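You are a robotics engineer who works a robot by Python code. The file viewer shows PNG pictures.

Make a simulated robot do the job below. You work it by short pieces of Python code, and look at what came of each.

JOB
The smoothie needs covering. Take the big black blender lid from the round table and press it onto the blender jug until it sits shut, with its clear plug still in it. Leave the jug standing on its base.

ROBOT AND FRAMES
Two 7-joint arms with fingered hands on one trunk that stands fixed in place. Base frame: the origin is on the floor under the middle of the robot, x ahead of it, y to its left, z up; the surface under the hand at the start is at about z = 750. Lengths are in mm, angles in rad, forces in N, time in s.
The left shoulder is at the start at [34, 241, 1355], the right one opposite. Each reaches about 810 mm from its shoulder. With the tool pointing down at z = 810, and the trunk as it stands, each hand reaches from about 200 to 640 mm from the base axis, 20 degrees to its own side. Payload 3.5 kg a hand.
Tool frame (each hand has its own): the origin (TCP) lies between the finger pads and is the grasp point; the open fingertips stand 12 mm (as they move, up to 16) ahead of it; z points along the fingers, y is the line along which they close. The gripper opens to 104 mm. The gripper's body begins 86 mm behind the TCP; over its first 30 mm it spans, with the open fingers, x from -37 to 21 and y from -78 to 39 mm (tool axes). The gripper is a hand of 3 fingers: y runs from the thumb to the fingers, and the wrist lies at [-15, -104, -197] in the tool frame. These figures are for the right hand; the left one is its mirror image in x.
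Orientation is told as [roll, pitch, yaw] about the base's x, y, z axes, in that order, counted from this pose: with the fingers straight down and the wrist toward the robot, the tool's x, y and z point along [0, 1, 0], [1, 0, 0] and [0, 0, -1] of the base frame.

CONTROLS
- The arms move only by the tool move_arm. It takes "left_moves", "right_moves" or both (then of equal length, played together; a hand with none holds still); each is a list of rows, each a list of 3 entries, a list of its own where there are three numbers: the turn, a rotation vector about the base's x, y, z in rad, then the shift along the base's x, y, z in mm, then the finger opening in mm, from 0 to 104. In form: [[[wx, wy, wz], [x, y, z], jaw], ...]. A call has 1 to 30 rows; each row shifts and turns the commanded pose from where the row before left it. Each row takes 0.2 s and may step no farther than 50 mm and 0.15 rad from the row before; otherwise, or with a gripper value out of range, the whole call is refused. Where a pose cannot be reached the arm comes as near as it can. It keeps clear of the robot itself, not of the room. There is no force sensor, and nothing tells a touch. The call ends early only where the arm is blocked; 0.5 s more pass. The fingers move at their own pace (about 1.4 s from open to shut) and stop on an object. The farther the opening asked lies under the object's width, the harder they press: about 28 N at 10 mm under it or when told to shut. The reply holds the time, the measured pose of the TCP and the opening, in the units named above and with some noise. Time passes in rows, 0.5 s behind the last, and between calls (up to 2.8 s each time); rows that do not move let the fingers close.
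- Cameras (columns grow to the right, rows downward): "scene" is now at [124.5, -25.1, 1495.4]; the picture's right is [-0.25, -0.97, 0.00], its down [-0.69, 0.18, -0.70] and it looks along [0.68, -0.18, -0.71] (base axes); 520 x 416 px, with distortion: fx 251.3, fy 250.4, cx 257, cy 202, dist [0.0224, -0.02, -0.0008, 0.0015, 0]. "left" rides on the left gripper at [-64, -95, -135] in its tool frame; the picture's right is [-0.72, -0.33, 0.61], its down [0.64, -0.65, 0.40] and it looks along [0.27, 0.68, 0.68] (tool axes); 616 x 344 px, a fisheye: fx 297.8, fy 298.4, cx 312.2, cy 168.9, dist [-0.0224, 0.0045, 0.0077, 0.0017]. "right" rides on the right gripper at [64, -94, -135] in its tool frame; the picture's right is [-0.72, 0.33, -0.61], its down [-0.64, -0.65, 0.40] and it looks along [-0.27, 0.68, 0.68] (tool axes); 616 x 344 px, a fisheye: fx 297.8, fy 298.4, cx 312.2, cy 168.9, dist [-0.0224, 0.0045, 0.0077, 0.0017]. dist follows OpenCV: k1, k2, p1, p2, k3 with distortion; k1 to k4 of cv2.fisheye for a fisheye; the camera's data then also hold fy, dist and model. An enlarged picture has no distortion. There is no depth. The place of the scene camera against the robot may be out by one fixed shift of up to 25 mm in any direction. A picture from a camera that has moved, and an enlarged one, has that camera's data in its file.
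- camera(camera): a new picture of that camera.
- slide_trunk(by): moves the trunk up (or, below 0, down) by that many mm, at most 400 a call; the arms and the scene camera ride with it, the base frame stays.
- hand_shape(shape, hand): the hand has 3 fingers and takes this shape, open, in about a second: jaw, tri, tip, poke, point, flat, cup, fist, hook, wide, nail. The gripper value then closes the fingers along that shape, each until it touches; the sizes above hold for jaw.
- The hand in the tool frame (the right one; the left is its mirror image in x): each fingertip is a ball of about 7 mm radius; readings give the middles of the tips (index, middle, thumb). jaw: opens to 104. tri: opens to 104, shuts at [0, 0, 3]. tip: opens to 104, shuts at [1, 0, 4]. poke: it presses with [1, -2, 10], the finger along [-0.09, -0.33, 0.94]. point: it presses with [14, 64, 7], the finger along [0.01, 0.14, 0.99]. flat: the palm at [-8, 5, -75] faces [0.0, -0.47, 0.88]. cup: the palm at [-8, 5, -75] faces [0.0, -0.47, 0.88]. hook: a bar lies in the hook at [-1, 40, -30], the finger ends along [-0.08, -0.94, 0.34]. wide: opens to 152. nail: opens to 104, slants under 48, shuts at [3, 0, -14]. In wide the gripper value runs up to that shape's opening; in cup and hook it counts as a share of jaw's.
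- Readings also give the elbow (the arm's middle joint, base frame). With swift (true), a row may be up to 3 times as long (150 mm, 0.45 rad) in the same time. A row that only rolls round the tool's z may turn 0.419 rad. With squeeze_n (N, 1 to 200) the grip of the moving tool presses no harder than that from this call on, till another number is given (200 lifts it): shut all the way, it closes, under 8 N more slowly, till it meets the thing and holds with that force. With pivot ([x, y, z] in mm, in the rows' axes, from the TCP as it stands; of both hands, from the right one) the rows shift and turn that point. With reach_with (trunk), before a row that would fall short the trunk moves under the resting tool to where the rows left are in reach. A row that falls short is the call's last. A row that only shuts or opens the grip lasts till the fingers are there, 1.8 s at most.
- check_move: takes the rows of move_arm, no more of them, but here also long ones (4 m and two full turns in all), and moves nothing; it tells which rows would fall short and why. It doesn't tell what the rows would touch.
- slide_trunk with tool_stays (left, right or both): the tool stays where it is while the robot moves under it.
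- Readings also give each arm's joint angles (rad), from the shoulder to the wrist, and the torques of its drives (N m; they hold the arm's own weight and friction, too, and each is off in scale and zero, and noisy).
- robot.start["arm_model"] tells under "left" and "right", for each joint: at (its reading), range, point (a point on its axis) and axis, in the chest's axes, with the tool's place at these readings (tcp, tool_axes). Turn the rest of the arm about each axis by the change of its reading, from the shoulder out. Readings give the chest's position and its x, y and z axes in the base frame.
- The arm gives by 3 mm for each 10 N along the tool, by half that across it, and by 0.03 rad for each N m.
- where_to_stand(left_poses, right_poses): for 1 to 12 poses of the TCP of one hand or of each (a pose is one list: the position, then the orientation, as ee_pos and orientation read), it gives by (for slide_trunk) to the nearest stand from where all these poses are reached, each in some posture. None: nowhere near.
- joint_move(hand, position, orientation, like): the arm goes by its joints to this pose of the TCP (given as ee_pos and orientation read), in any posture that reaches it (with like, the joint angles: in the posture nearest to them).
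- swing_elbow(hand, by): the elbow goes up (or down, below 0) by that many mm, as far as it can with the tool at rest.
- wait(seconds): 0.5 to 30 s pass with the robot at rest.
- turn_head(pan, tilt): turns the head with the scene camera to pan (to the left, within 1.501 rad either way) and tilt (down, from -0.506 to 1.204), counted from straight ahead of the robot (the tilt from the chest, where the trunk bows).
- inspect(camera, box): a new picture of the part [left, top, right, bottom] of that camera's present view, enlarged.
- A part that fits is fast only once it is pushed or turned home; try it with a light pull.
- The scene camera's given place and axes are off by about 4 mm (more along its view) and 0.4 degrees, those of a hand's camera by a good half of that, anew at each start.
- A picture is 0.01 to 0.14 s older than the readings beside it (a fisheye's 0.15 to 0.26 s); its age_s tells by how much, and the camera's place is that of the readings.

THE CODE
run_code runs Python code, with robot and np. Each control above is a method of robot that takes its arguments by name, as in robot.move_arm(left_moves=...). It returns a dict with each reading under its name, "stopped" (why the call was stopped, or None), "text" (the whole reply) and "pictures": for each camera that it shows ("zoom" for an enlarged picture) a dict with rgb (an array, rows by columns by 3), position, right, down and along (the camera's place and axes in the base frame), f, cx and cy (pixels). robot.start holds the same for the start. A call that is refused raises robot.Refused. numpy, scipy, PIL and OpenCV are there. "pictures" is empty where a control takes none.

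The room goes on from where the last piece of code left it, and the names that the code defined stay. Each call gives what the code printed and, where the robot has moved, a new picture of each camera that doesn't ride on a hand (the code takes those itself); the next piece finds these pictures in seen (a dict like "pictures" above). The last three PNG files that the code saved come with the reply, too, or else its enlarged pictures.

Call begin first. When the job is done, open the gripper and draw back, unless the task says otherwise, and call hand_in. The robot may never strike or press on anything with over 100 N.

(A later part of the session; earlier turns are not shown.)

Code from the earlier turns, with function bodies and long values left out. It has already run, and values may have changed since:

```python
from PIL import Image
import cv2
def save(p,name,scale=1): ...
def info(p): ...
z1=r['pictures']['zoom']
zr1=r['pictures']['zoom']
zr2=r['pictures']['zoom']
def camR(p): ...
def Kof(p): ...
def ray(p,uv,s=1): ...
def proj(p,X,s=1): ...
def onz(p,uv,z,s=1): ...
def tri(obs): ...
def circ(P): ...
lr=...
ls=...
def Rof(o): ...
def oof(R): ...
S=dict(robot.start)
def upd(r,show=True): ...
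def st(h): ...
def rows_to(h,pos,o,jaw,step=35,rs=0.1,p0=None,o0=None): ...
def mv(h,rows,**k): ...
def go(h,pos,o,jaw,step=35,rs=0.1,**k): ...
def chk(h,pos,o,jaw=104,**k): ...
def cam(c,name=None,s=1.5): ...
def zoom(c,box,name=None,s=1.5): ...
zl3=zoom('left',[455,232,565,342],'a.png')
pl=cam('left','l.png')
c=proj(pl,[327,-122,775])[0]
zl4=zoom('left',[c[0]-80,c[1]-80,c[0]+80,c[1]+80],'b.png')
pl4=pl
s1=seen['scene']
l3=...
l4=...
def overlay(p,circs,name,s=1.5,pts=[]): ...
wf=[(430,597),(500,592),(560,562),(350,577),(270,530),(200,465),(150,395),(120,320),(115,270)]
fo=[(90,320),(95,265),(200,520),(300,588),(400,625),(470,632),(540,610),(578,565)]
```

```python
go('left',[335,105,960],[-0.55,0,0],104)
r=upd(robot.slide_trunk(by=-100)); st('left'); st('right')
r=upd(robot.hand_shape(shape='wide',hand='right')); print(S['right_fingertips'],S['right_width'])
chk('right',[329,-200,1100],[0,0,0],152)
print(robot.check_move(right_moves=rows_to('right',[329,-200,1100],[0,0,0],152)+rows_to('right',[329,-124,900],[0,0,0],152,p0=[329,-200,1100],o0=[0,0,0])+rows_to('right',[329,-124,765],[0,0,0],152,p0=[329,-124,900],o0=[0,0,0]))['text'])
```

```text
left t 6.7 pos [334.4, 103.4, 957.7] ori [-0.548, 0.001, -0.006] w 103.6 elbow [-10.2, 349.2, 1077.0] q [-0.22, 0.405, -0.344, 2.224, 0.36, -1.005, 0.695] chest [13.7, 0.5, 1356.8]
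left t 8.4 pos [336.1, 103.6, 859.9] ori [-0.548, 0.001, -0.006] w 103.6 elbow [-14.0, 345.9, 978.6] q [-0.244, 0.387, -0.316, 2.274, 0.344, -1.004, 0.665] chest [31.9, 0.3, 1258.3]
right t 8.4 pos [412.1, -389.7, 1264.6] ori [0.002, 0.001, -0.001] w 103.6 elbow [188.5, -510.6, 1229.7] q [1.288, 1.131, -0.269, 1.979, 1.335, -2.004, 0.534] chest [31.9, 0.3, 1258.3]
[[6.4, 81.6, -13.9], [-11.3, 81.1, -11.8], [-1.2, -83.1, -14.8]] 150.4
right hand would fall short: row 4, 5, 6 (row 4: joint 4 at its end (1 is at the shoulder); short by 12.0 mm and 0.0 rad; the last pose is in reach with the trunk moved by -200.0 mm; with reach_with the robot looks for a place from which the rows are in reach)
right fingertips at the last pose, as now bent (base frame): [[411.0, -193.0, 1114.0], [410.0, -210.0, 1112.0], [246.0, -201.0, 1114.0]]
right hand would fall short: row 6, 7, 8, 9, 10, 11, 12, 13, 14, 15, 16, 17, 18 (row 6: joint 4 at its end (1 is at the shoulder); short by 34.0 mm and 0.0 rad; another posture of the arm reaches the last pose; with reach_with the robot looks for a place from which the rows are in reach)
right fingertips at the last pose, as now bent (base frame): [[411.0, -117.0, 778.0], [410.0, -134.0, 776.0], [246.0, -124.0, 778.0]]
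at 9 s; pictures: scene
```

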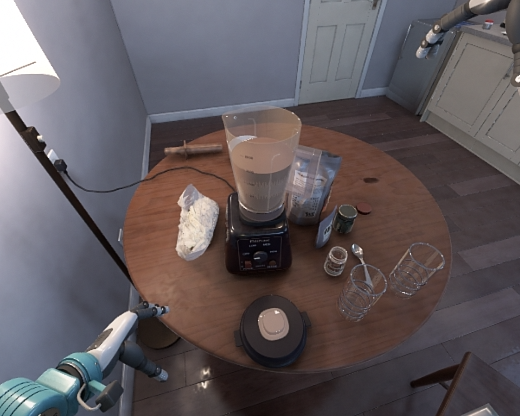

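```python
print('spout',onz(zr2,[(510,181)],1151,1.5))
print('handle',onz(zr2,[(585,712),(665,712)],1115,1.5),onz(zr2,[(565,623),(642,623)],1115,1.5))
def path(h,wps,jaw,step=35,rs=0.1):
    p=S[h+'_ee_pos'];o=S[h+'_orientation'];rows=[]
    for w in wps:
        rows+=rows_to(h,w[:3],w[3:],jaw,step,rs,p0=p,o0=o);p=w[:3];o=w[3:]
    return rows
for wps in [[[370,-389,1150,0,0,0],[370,-280,1000,0,0,0],[329,-124,900,0,0,0],[329,-124,765,0,0,0]],
            [[380,-420,1150,0,0,0],[380,-400,1020,0,0,0],[380,-250,980,0,0,0],[329,-124,900,0,0,0],[329,-124,765,0,0,0]]]:
    print(robot.check_move(right_moves=path('right',wps,152,45))['text'])
```

```text
spout [[ 624.66846174  -89.51143081 1151.        ]]
handle [[ 498.92795497 -235.26532944 1115.        ]
 [ 516.10722104 -251.30788972 1115.        ]] [[ 520.35142151 -208.94937997 1115.        ]
 [ 538.1598809  -223.55201649 1115.        ]]
right hand would fall short: row 7, 8, 9, 10, 11, 12, 13 (row 7: joint 4 at its end (1 is at the shoulder); short by 35.0 mm and 0.0 rad; another posture of the arm reaches the last pose; with reach_with the robot looks for a place from which the rows are in reach)
right fingertips at the last pose, as now bent (base frame): [[411.0, -117.0, 779.0], [410.0, -134.0, 777.0], [246.0, -124.0, 778.0]]
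right hand would fall short: row 11 (row 11: joint 4 at its end (1 is at the shoulder); short by 10.0 mm and 0.0 rad; another posture of the arm reaches the last pose; with reach_with the robot looks for a place from which the rows are in reach)
right fingertips at the last pose, as now bent (base frame): [[411.0, -117.0, 779.0], [410.0, -134.0, 777.0], [246.0, -124.0, 779.0]]
at 9 s; pictures: scene
```

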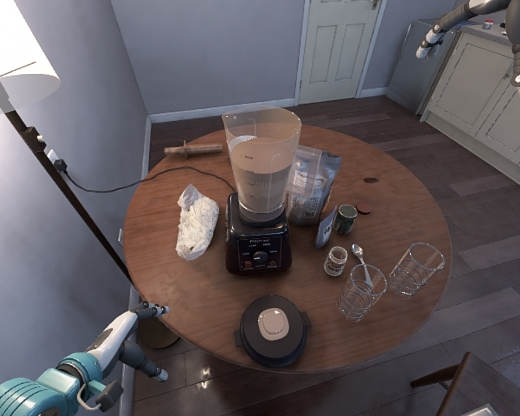

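```python
r=upd(robot.slide_trunk(by=200)); st('left'); st('right')
wps=[[400,-400,1300,0,0,0],[390,-390,1120,0,0,0],[329,-300,1060,0,0,0],[329,-124,1040,0,0,0]]
c=robot.check_move(right_moves=path('right',wps,152,45))['text']; print(c)
if 'every row is in reach' in c:
    mv('right',path('right',wps,152,35))
    pr=cam('right','r.png')
```

```text
left t 12.4 pos [337.3, 102.4, 1058.0] ori [-0.546, 0.003, -0.006] w 103.6 elbow [-13.9, 345.8, 1171.8] q [-0.223, 0.374, -0.321, 2.194, 0.382, -1.021, 0.651] chest [5.6, 0.2, 1455.9]
right t 12.4 pos [412.8, -388.2, 1462.7] ori [0.002, 0.001, -0.001] w 152.1 elbow [178.9, -501.5, 1433.2] q [1.257, 1.073, -0.34, 1.892, 1.258, -1.981, 0.485] chest [5.6, 0.2, 1455.9]
every row is in reach
right fingertips at the last pose, as now bent (base frame): [[411.0, -119.0, 1056.0], [412.0, -136.0, 1054.0], [245.0, -125.0, 1056.0]]
right t 17.0 pos [328.1, -125.7, 1039.2] ori [0.0, 0.001, -0.002] w 152.1 elbow [81.4, -377.4, 1189.5] q [0.162, 0.539, -0.913, 2.21, -0.101, -1.501, 1.021] chest [5.2, 0.3, 1456.4]
at 17 s; pictures: scene, r.png
```

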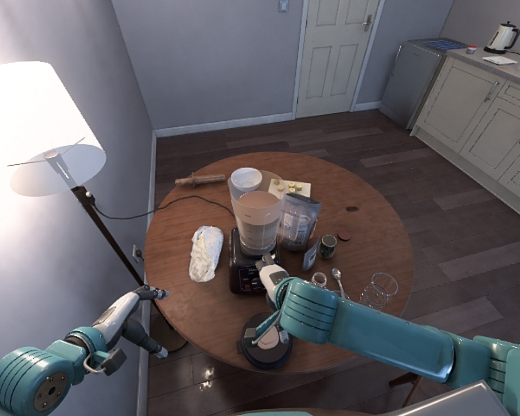

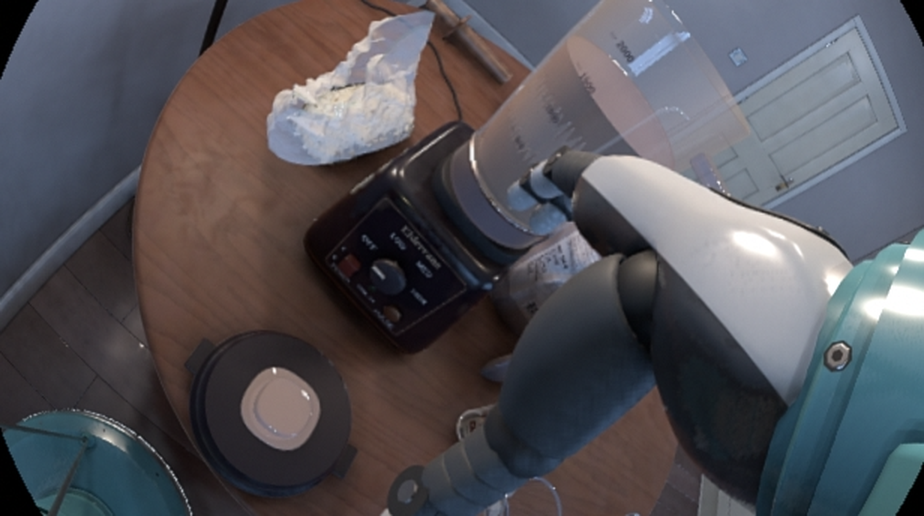

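```python
zr5=zoom('right',[120,215,245,340],'a.png')
r=upd(robot.slide_trunk(by=-190)); st('left'); st('right')
pr6=cam('right'); 
overlay(zr5,[(329,-124,795,66.5),(329,-124,763,79)],'a.png')
overlay(pr6,[(329,-124,795,66.5),(329,-124,763,79)],'b.png',2)
pl6=cam('left'); overlay(pl6,[(329,-124,795,66.5),(329,-124,763,79)],'c.png',2)
print(S['right_fingertips'])
```

```text
left t 19.8 pos [335.4, 104.0, 868.3] ori [-0.546, 0.001, -0.006] w 103.6 elbow [-16.9, 344.4, 985.7] q [-0.244, 0.375, -0.309, 2.269, 0.349, -1.012, 0.651] chest [29.8, -0.5, 1266.8]
right t 19.8 pos [329.7, -124.5, 852.3] ori [0.004, 0.001, -0.001] w 152.1 elbow [18.6, -314.3, 970.4] q [-0.105, 0.298, -0.611, 2.281, -0.267, -1.443, 0.658] chest [29.8, -0.5, 1266.8]
[[6.0, 82.7, -15.0], [-10.9, 82.7, -13.3], [0.3, -83.1, -15.3]]
at 20 s; pictures: scene, a.png, b.png, c.png
```

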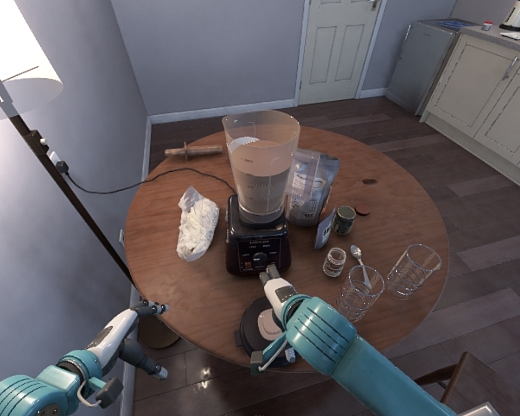

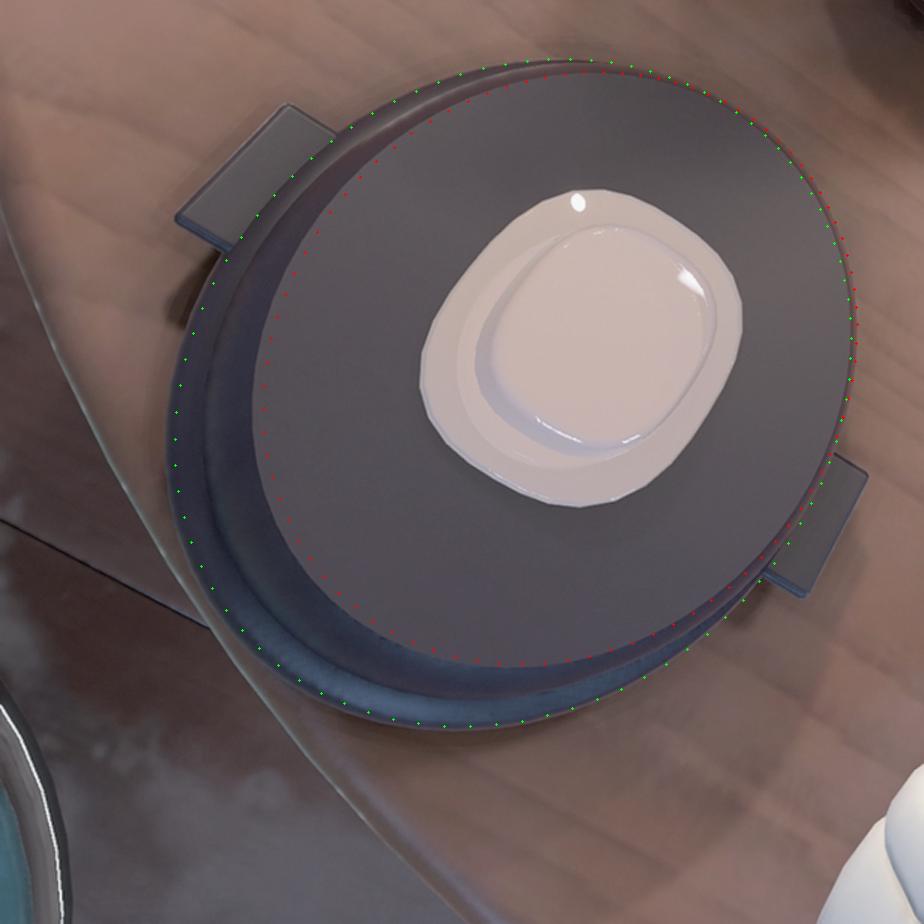

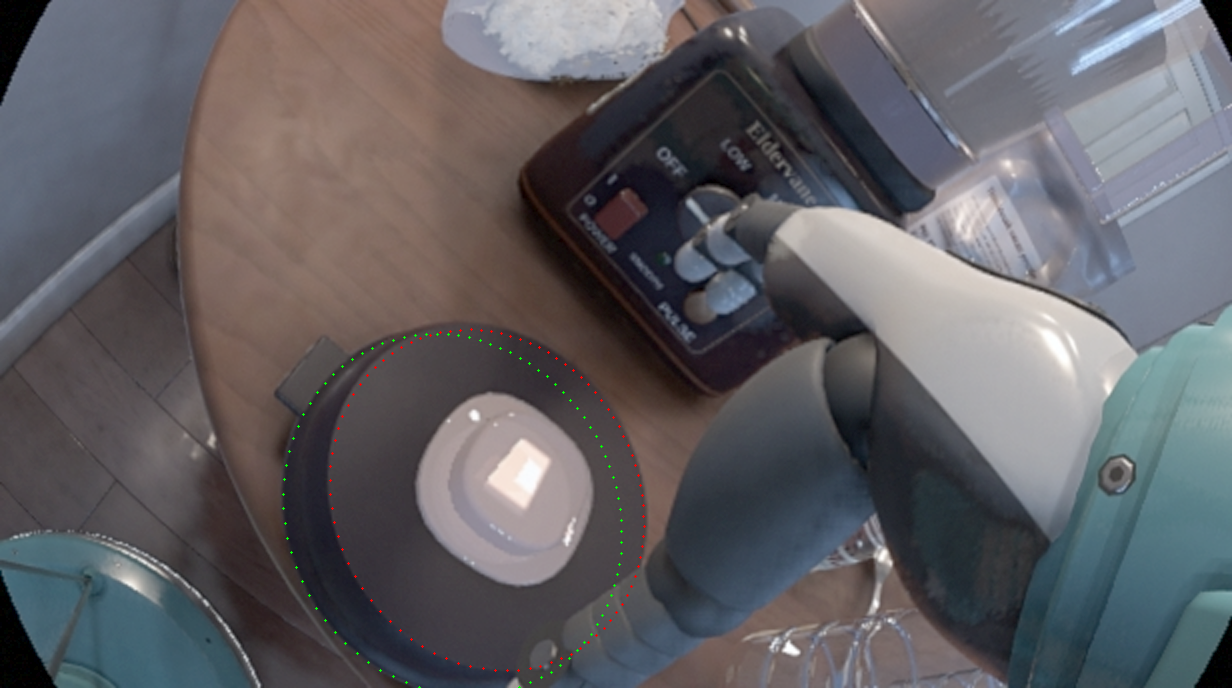

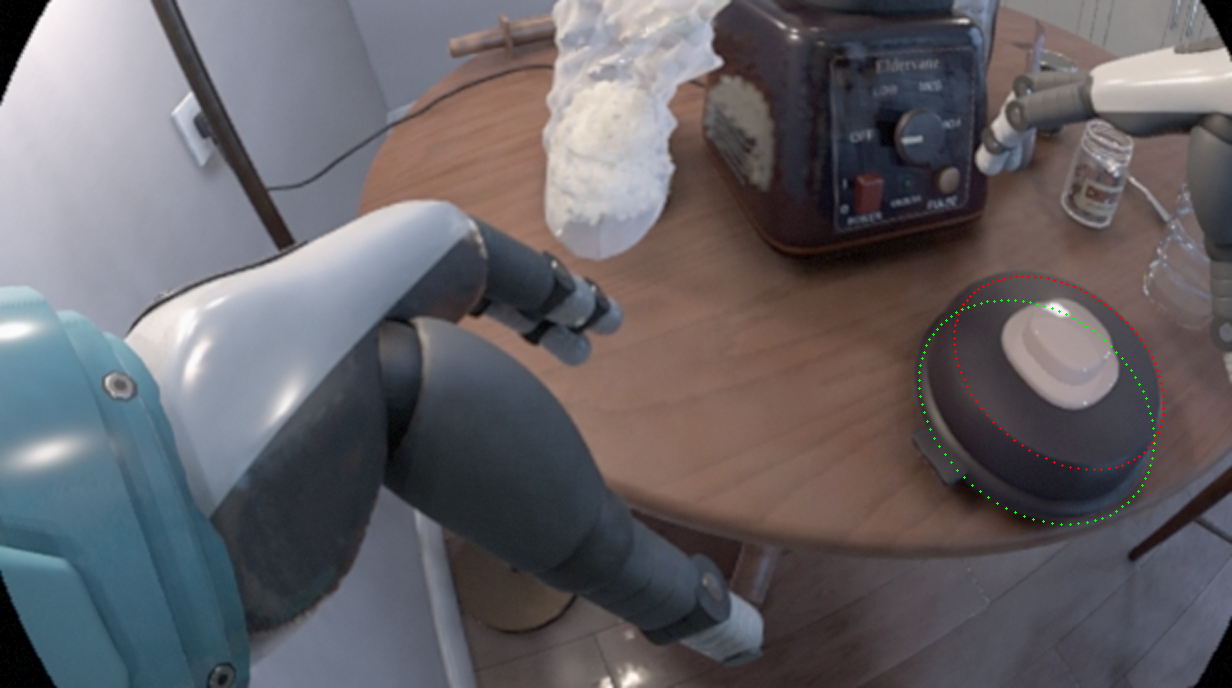

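```python
go('right',[329.5,-122,790],[0,0,0],152,step=15)
def tips(h):
    return np.array(S[h+'_ee_pos'])+np.array(S[h+'_fingertips'])@Rof(S[h+'_orientation']).T
print(tips('right').round(1))
pr7=cam('right'); overlay(pr7,[(329.5,-122.5,795,66.5),(329.5,-122.5,763,79)],'b.png',2,pts=tips('right'))
zl7=zoom('left',[445,105,616,276]); overlay(zl7,[(329.5,-122.5,795,66.5),(329.5,-122.5,763,79)],'c.png',1.5,pts=tips('right'))
```

```text
right t 21.2 pos [328.9, -121.7, 789.4] ori [0.002, 0.001, -0.001] w 152.1 elbow [5.9, -311.0, 972.2] q [-0.145, 0.298, -0.62, 2.079, -0.316, -1.22, 0.731] chest [30.0, -0.4, 1266.7]
[[ 411.6 -115.8  804.3]
 [ 411.6 -132.7  802.6]
 [ 245.8 -121.3  804.8]]
at 21 s; pictures: scene, b.png, c.png
```

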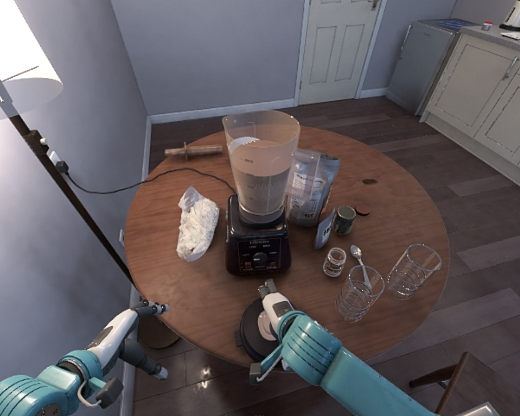

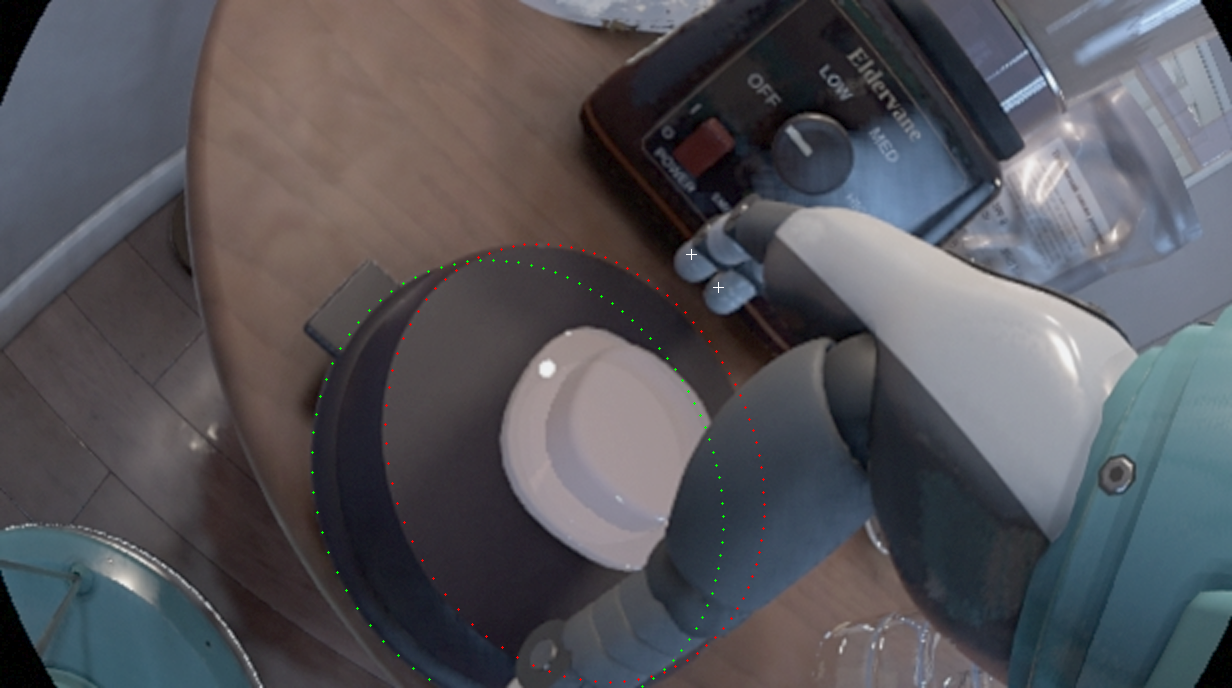

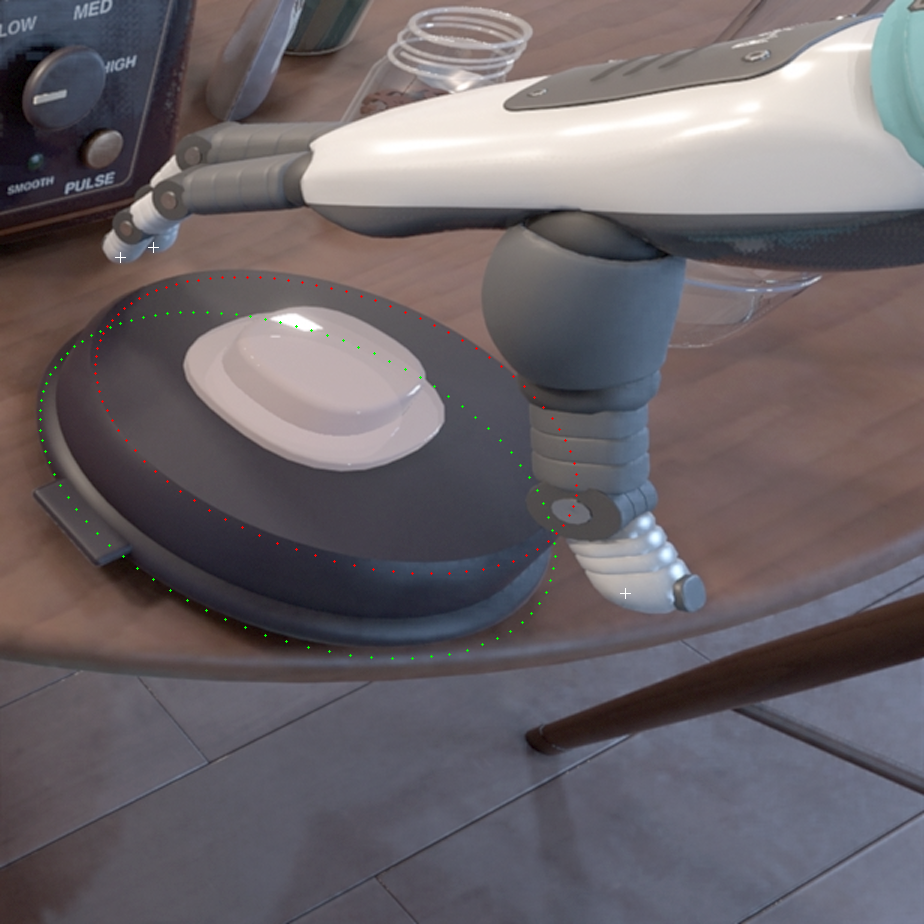

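```python
def ony(p,uv,y,s=1):
    d=ray(p,uv,s); o=np.array(p['position'])
    return (o+d*((y-o[1])/d[:,1])[:,None]).round(1)
print('thumb mid-plane: joint, tip, nail, inner contour',ony(zl7,[(597,503),(625,593),(690,593),(570,545),(585,572),(605,598),(640,612),(670,612)],-121.3,1.5))
print('thumb joint near face',ony(zl7,[(568,512)],-121.3+10,1.5))
print('index', ony(zl7,[(170,200),(127,226),(120,250),(305,175)],-115.8+3,1.5))
print(circ(onz(zl7,[(95,330),(130,290),(220,270),(330,283),(430,325),(500,362),(520,545),(420,562),(300,537),(180,475),(110,400)],795,1.5)))
print(circ(onz(zl7,[(95,330),(130,290),(220,270),(330,283),(430,325),(500,362),(520,545),(420,562),(300,537),(180,475),(110,400)],798,1.5)))
```

```text
thumb mid-plane: joint, tip, nail, inner contour [[ 263.8 -121.3  823. ]
 [ 245.9 -121.3  804.8]
 [ 240.3 -121.3  815.7]
 [ 259.7 -121.3  807.5]
 [ 253.4 -121.3  803. ]
 [ 246.9 -121.3  799.8]
 [ 241.3 -121.3  802.6]
 [ 238.8 -121.3  807.8]]
thumb joint near face [[ 264.6 -111.3  824.3]]
index [[ 399.9 -112.8  841.1]
 [ 412.2 -112.8  821.4]
 [ 411.1 -112.8  809.8]
 [ 363.1 -112.8  871.6]]
[ 333.5 -124.6   66.     1.7]
[ 332.3 -121.3   65.1    1.7]
at 21 s; pictures: none, as the robot has not moved
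```

```python
go('right',[329.5,-122,870],[0,0,0],152,step=20)
r=upd(robot.hand_shape(shape='jaw',hand='right')); print(S['right_fingertips'],S['right_width'])
kt5=[(493,350),(520,290),(590,230),(640,228),(700,272),(717,330),(690,392),(640,441),(590,447),(530,413),(497,378)]
kt7=[(237,345),(260,328),(300,321),(360,335),(405,362),(423,390),(400,410),(350,413),(300,397),(255,370)]
fl5=[(420,380),(440,310),(500,235),(570,190),(640,200),(720,255),(742,320),(720,390),(660,470),(590,506),(530,497),(450,447)]
def ext(P): return np.round([(P[:,0].min()+P[:,0].max())/2,(P[:,1].min()+P[:,1].max())/2,np.ptp(P[:,0]),np.ptp(P[:,1])],1)
for z in [797,800,805,810,815]:
    print(z,ext(onz(zr5,kt5,z,1.5)),ext(onz(zl7,kt7,z,1.5)),ext(onz(zr5,fl5,z,1.5)))
pr8=cam('right'); c=proj(pr8,[329.5,-122,803])[0]
zr8=zoom('right',[c[0]-55,c[1]-55,c[0]+55,c[1]+55],'a.png')
pl8=cam('left'); c=proj(pl8,[329.5,-122,803])[0]
zl8=zoom('left',[c[0]-40,c[1]-40,c[0]+40,c[1]+40],'b.png')
```

```text
right t 22.6 pos [329.2, -124.1, 869.2] ori [-0.007, 0.002, 0.0] w 152.1 elbow [21.2, -303.6, 972.3] q [-0.091, 0.265, -0.606, 2.328, -0.276, -1.517, 0.613] chest [29.9, -0.4, 1266.7]
[[5.7, 60.1, 1.7], [-11.3, 59.3, 3.1], [2.0, -59.9, 0.7]] 96.0
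797 [ 332.  -125.8   46.6   48. ] [ 337.  -139.1   48.    44.5] [ 327.8 -123.    66.1   65.8]
800 [ 331.2 -125.2   46.3   47.6] [ 335.7 -135.5   47.3   43.9] [ 327.1 -122.6   65.6   65.2]
805 [ 329.9 -124.4   45.6   46.9] [ 333.5 -129.7   46.2   42.9] [ 325.8 -121.7   64.7   64.4]
810 [ 328.6 -123.5   45.    46.3] [ 331.4 -123.8   45.2   41.9] [ 324.6 -120.9   63.8   63.5]
815 [ 327.3 -122.7   44.4   45.7] [ 329.3 -118.    44.1   40.9] [ 323.3 -120.1   63.    62.6]
at 25 s; pictures: scene, a.png, b.png
```

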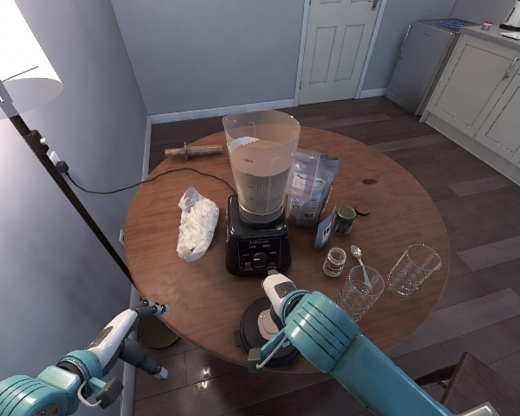

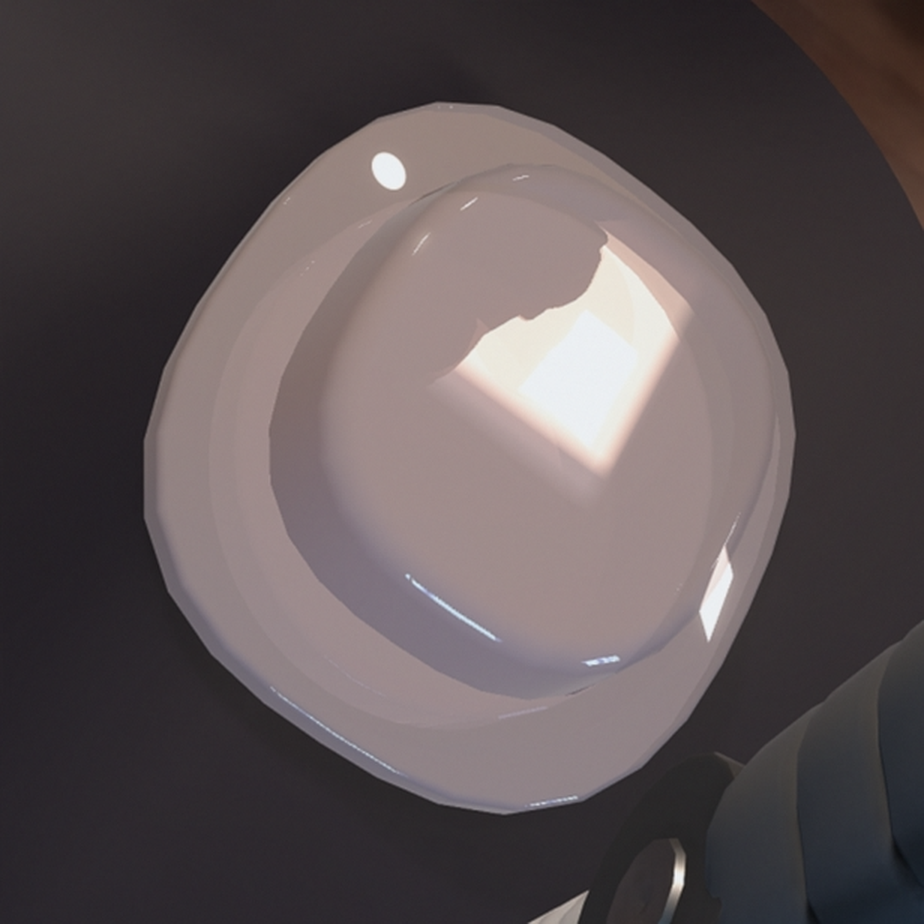

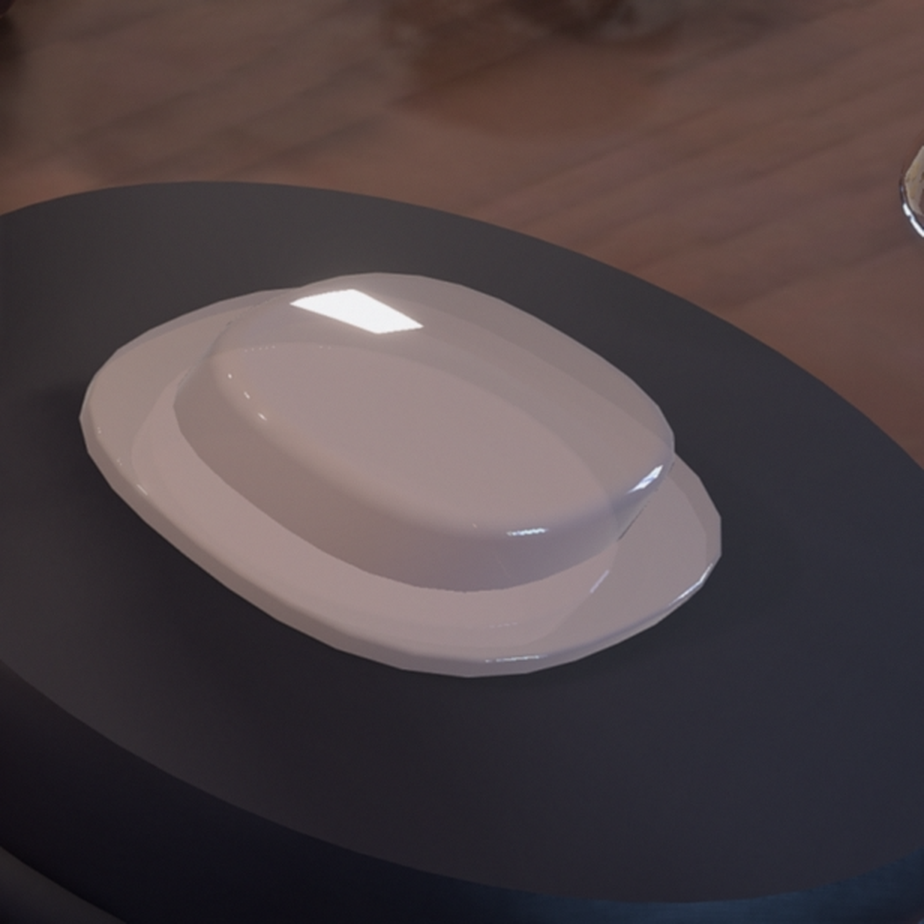

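```python
Z=[0,0,0]
for w in [44,36,58]:
    upd(robot.move_arm(right_moves=[[Z,Z,w]]*2)); print(w,S['right_width'],S['right_fingertips'])
go('right',[329,-120.5,830],[0,0,0],58,step=15)
print(tips('right').round(1))
pl9=cam('left'); c=proj(pl9,[329.5,-122,815])[0]
zl9=zoom('left',[c[0]-50,c[1]-50,c[0]+50,c[1]+50]); overlay(zl9,[],'b.png',1.5,pts=tips('right'))
pr9=cam('right'); overlay(pr9,[(329.5,-122.5,795,66.5)],'a.png',2,pts=tips('right'))
```

```text
44 43.7 [[6.5, 28.8, 3.9], [-10.9, 28.2, 4.3], [0.5, -30.5, 3.1]]
36 36.1 [[6.5, 24.3, 3.9], [-11.2, 25.2, 3.6], [-0.1, -25.2, 3.6]]
58 55.7 [[6.5, 35.7, 4.2], [-10.6, 36.1, 3.5], [-0.3, -36.8, 2.7]]
right t 31.8 pos [328.2, -119.7, 830.6] ori [0.002, -0.001, 0.002] w 55.5 elbow [8.5, -306.1, 969.2] q [-0.131, 0.274, -0.609, 2.211, -0.298, -1.365, 0.663] chest [29.9, -0.4, 1266.7]
[[ 363.9 -113.1  826.4]
 [ 364.3 -130.2  827.1]
 [ 291.4 -120.1  827.9]]
at 32 s; pictures: scene, b.png, a.png
```

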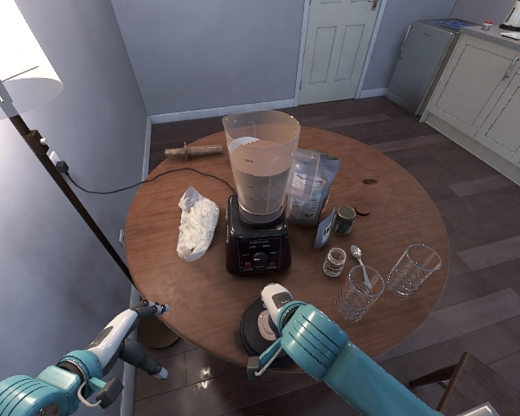

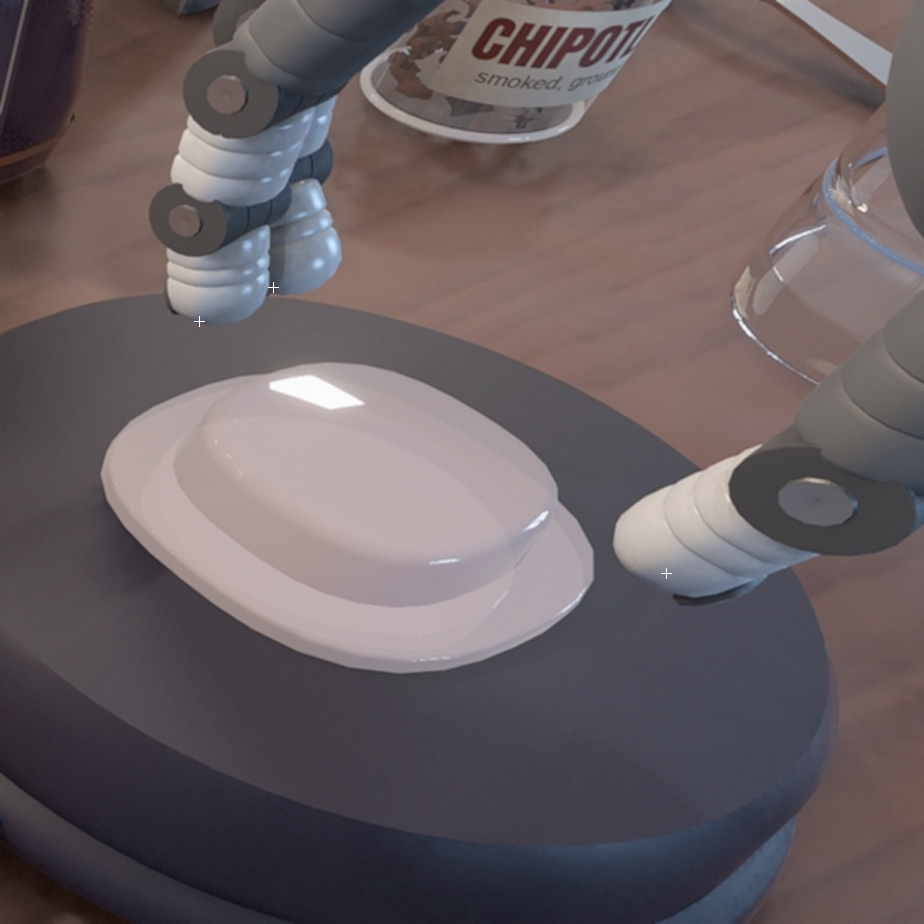

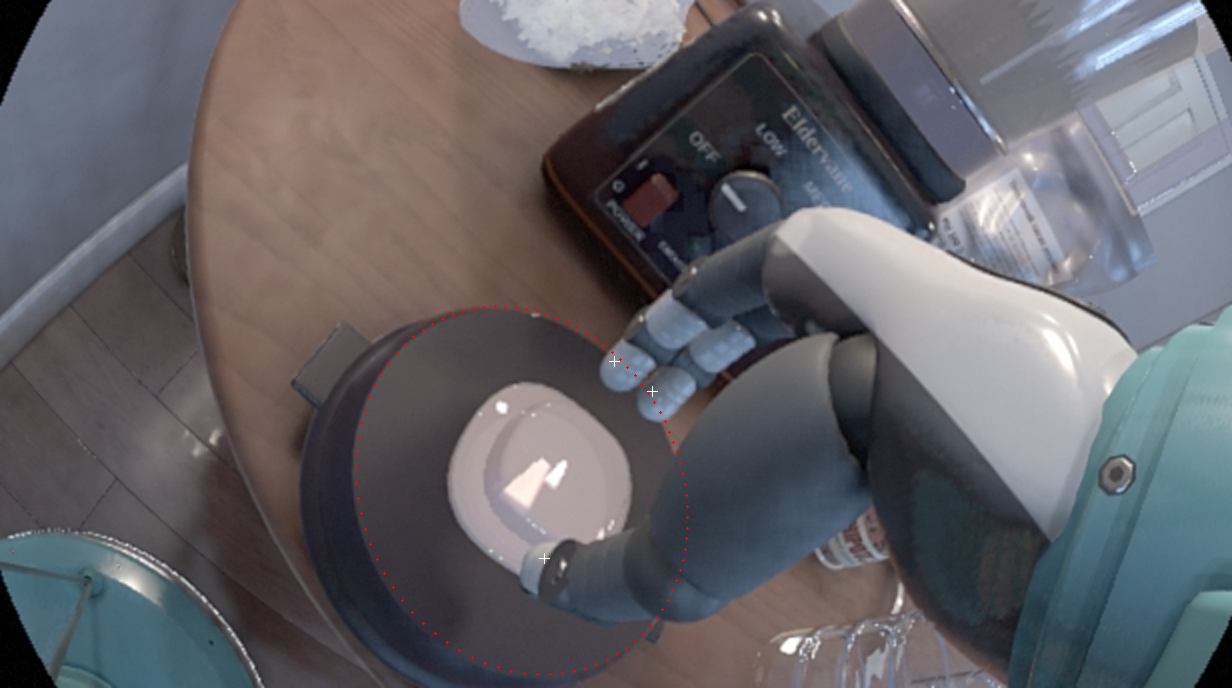

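```python
mv('right',[[Z,[0.4,-0.5,-7],56]]*3)
print(tips('right').round(1),S['right_joint torques'])
def lookL(name,X=[329.5,-122,805],hw=45):
    p=cam('left'); c=proj(p,X)[0]
    z=zoom('left',[c[0]-hw,c[1]-hw,c[0]+hw,c[1]+hw]); overlay(z,[],name,1.5); return z
z10=lookL('b.png')
pr10=cam('right'); c=proj(pr10,S['right_ee_pos'])[0]
zr10=zoom('right',[c[0]-80,c[1]-80,c[0]+80,c[1]+80],'a.png')
```

```text
right t 32.7 pos [330.2, -121.0, 809.9] ori [0.002, -0.002, 0.002] w 55.9 elbow [9.2, -309.7, 972.8] q [-0.134, 0.291, -0.616, 2.147, -0.304, -1.293, 0.7] chest [29.7, -0.3, 1267.0]
[[ 365.3 -115.1  805.9]
 [ 365.5 -131.7  805.6]
 [ 294.2 -121.1  807.1]] [1.31, -0.29, 0.34, 3.33, -0.25, 0.28, 0.1]
at 33 s; pictures: scene, b.png, a.png
```

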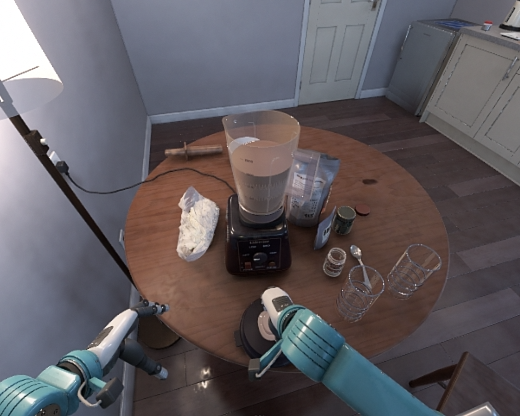

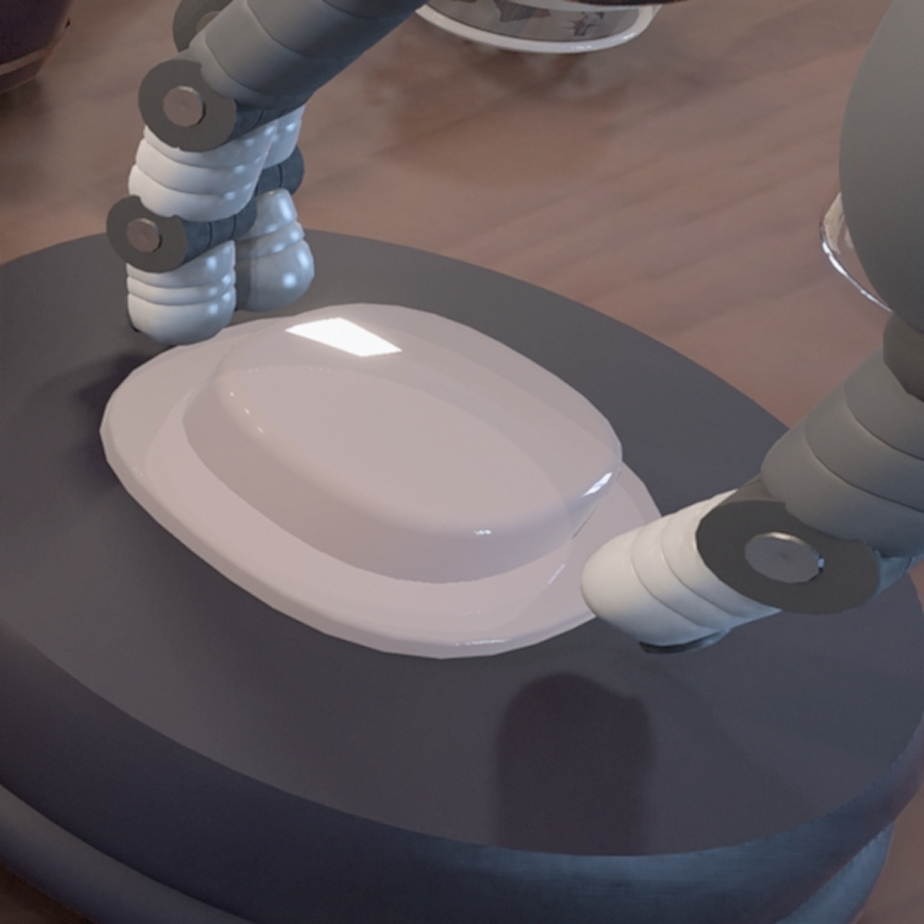

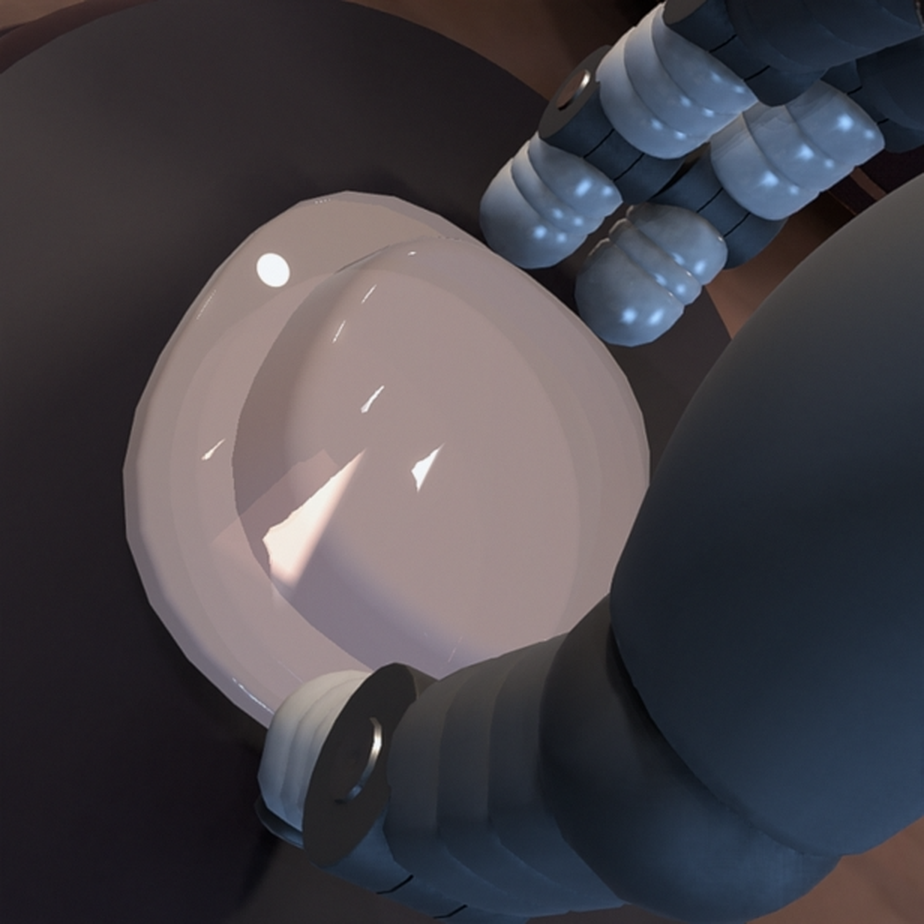

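```python
upd(robot.move_arm(right_moves=[[Z,Z,50]]*2)); print(S['right_ee_pos'],S['right_width'],S['right_fingertips'])
for i in range(3):
    upd(robot.move_arm(right_moves=[[Z,[0,0,-1.5],50]])); print(S['right_ee_pos'],S['right_orientation'],S['right_width'],S['right_fingertips'],S['right_joint torques'])
z10=lookL('b.png')
```

```text
[330.8, -120.6, 812.0] 51.7 [[6.7, 32.9, 3.8], [-11.5, 34.3, 4.2], [-0.6, -32.4, 3.0]]
[330.8, -119.8, 810.9] [0.003, -0.01, 0.001] 47.7 [[5.7, 29.5, 3.6], [-11.5, 31.4, 4.1], [-0.3, -31.3, 3.5]] [0.74, 1.03, 0.69, 1.84, 0.11, -0.46, -0.02]
[330.9, -119.8, 810.7] [0.003, -0.01, 0.001] 48.8 [[6.4, 31.1, 3.9], [-11.5, 31.4, 4.1], [-0.3, -31.3, 3.5]] [-0.58, 0.96, 0.4, 1.02, 0.08, -0.33, 0.03]
[331.0, -119.8, 810.4] [0.003, -0.011, 0.001] 49.3 [[6.4, 31.1, 3.9], [-11.5, 31.4, 4.1], [-0.4, -32.3, 2.7]] [-0.48, 1.17, 0.17, 0.52, 0.44, -0.53, 0.0]
at 35 s; pictures: scene, b.png
```

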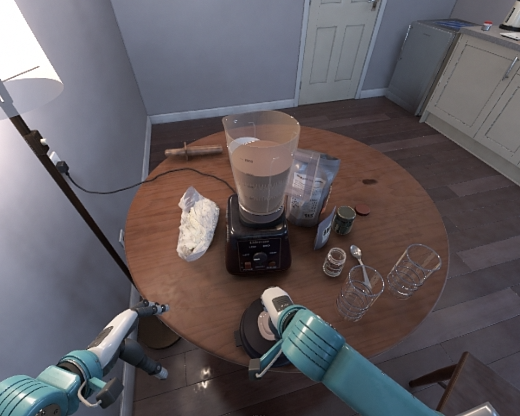

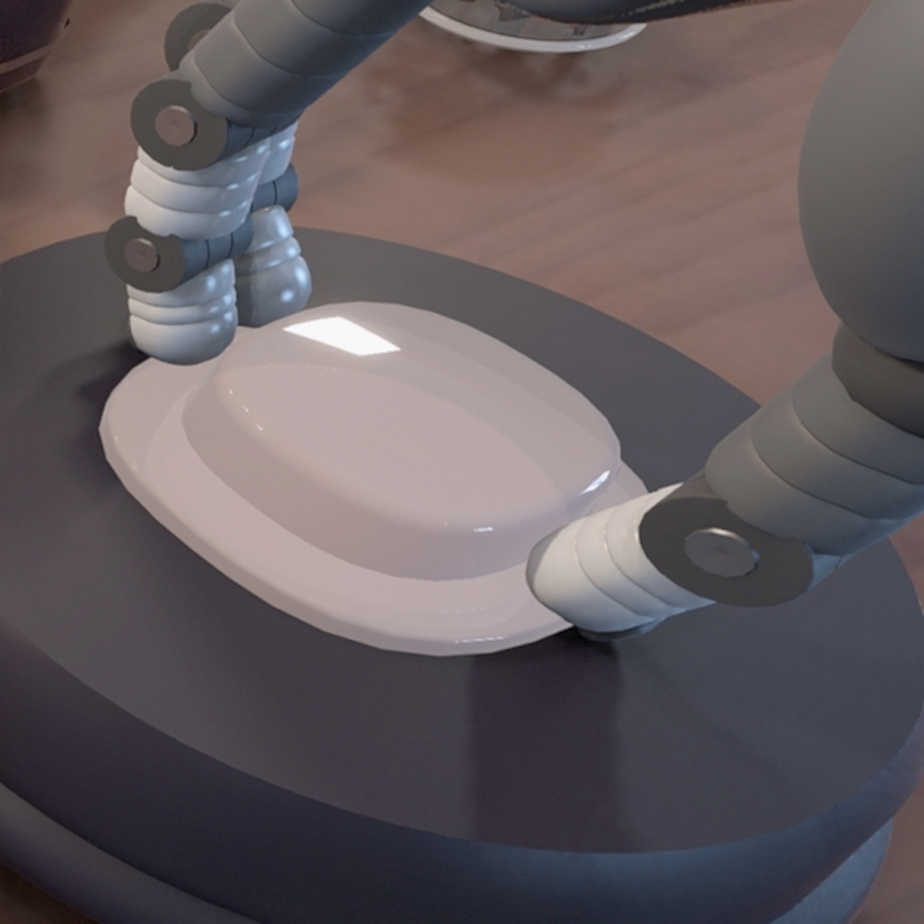

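```python
def rd(): print(S['t'],S['right_ee_pos'],S['right_orientation'],S['right_width'],S['right_fingertips'],S['right_joint torques'])
upd(robot.move_arm(right_moves=[[Z,[0,0,5],50]])); rd()
upd(robot.move_arm(right_moves=[[Z,Z,30]]*3,squeeze_n=25)); rd()
z11=lookL('a.png',hw=62)
upd(robot.move_arm(right_moves=[[Z,[0,0,2],30]]*5)); rd()
z12=lookL('b.png',hw=62)
```

```text
35.7 [330.8, -119.7, 810.9] [0.002, -0.008, 0.001] 49.4 [[6.4, 31.1, 3.9], [-11.5, 31.4, 4.1], [-0.5, -32.5, 3.5]] [1.04, 0.1, 0.26, 3.0, 0.04, 0.08, 0.06]
36.6 [330.6, -119.4, 811.2] [0.002, -0.008, 0.0] 43.3 [[6.0, 29.3, 3.5], [-11.5, 31.4, 4.1], [-0.2, -31.0, 2.6]] [0.5, 0.3, 0.63, 2.5, -0.15, 0.12, 0.01]
38.1 [331.0, -120.3, 820.6] [0.002, -0.005, 0.001] 41.9 [[6.0, 29.3, 3.5], [-10.6, 33.2, 4.2], [-0.2, -31.0, 2.6]] [3.74, -0.39, 1.18, 5.58, -0.34, 0.6, 0.06]
at 38 s; pictures: scene, a.png, b.png
```

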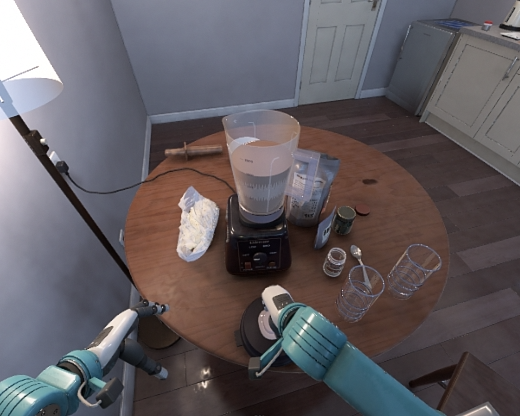

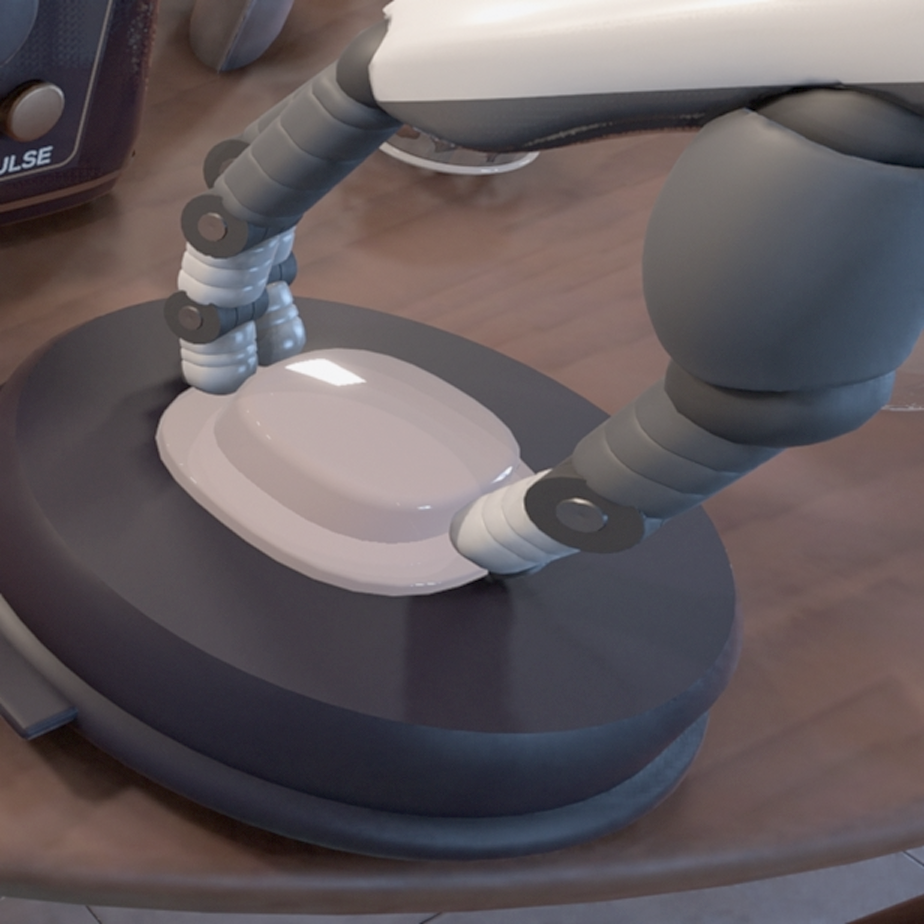

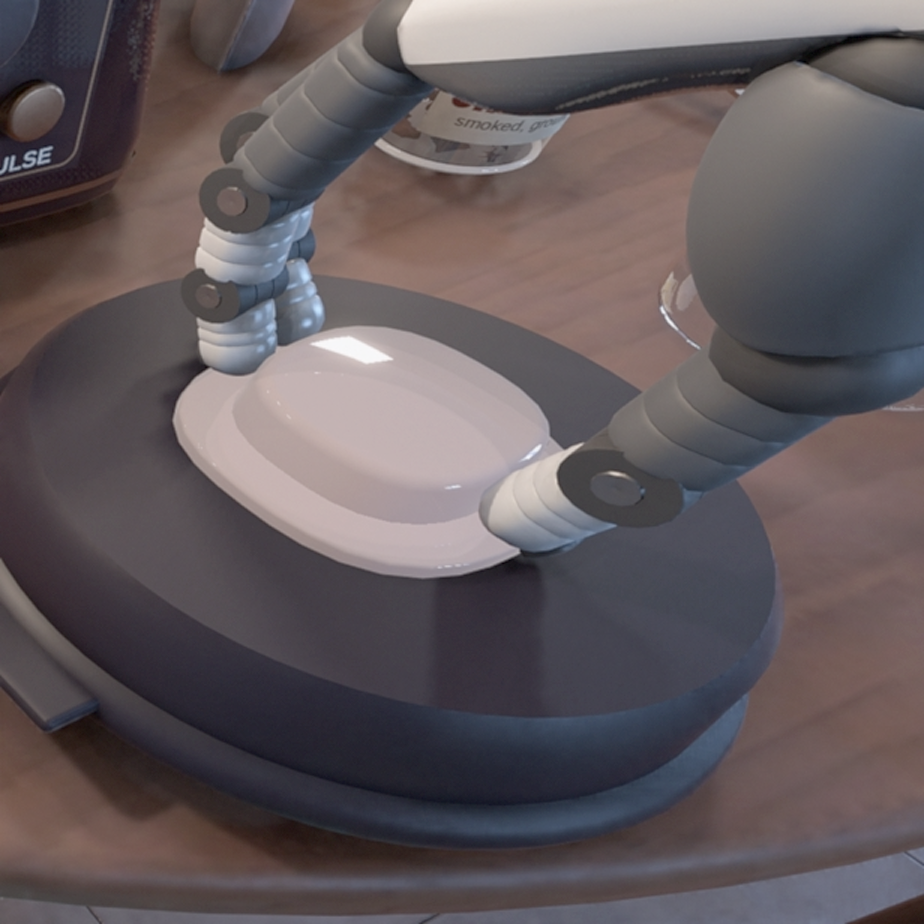

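```python
prA=cam('right'); 
upd(robot.move_arm(right_moves=[[Z,[0,0,20],30],[Z,[0,0,-20],30],[Z,[0,0,20],30],[Z,[0,0,-20],30],[Z,[0,0,15],30]])); rd()
upd(robot.wait(seconds=3)); rd()
z13=lookL('a.png',X=[329.5,-122,820],hw=75)
prB=cam('right','b.png',2)
d=np.abs(prA['rgb'].astype(int)-prB['rgb'].astype(int)).astype(np.uint8); Image.fromarray(np.clip(d.astype(int)*4,0,255).astype(np.uint8)).resize((1232,688)).save('c.png')
```

```text
39.6 [330.6, -120.8, 835.2] [0.002, -0.005, 0.001] 42.1 [[6.0, 29.3, 3.5], [-10.6, 33.2, 4.2], [-1.4, -29.9, 2.8]] [3.92, -0.94, 1.15, 5.5, -0.32, 0.64, 0.07]
42.6 [329.2, -121.8, 835.7] [0.002, -0.005, 0.001] 42.1 [[6.0, 29.3, 3.5], [-10.6, 33.2, 4.2], [-1.4, -29.9, 2.8]] [3.2, -0.47, 0.87, 5.34, -0.4, 0.68, 0.1]
at 43 s; pictures: scene, a.png, b.png, c.png
```

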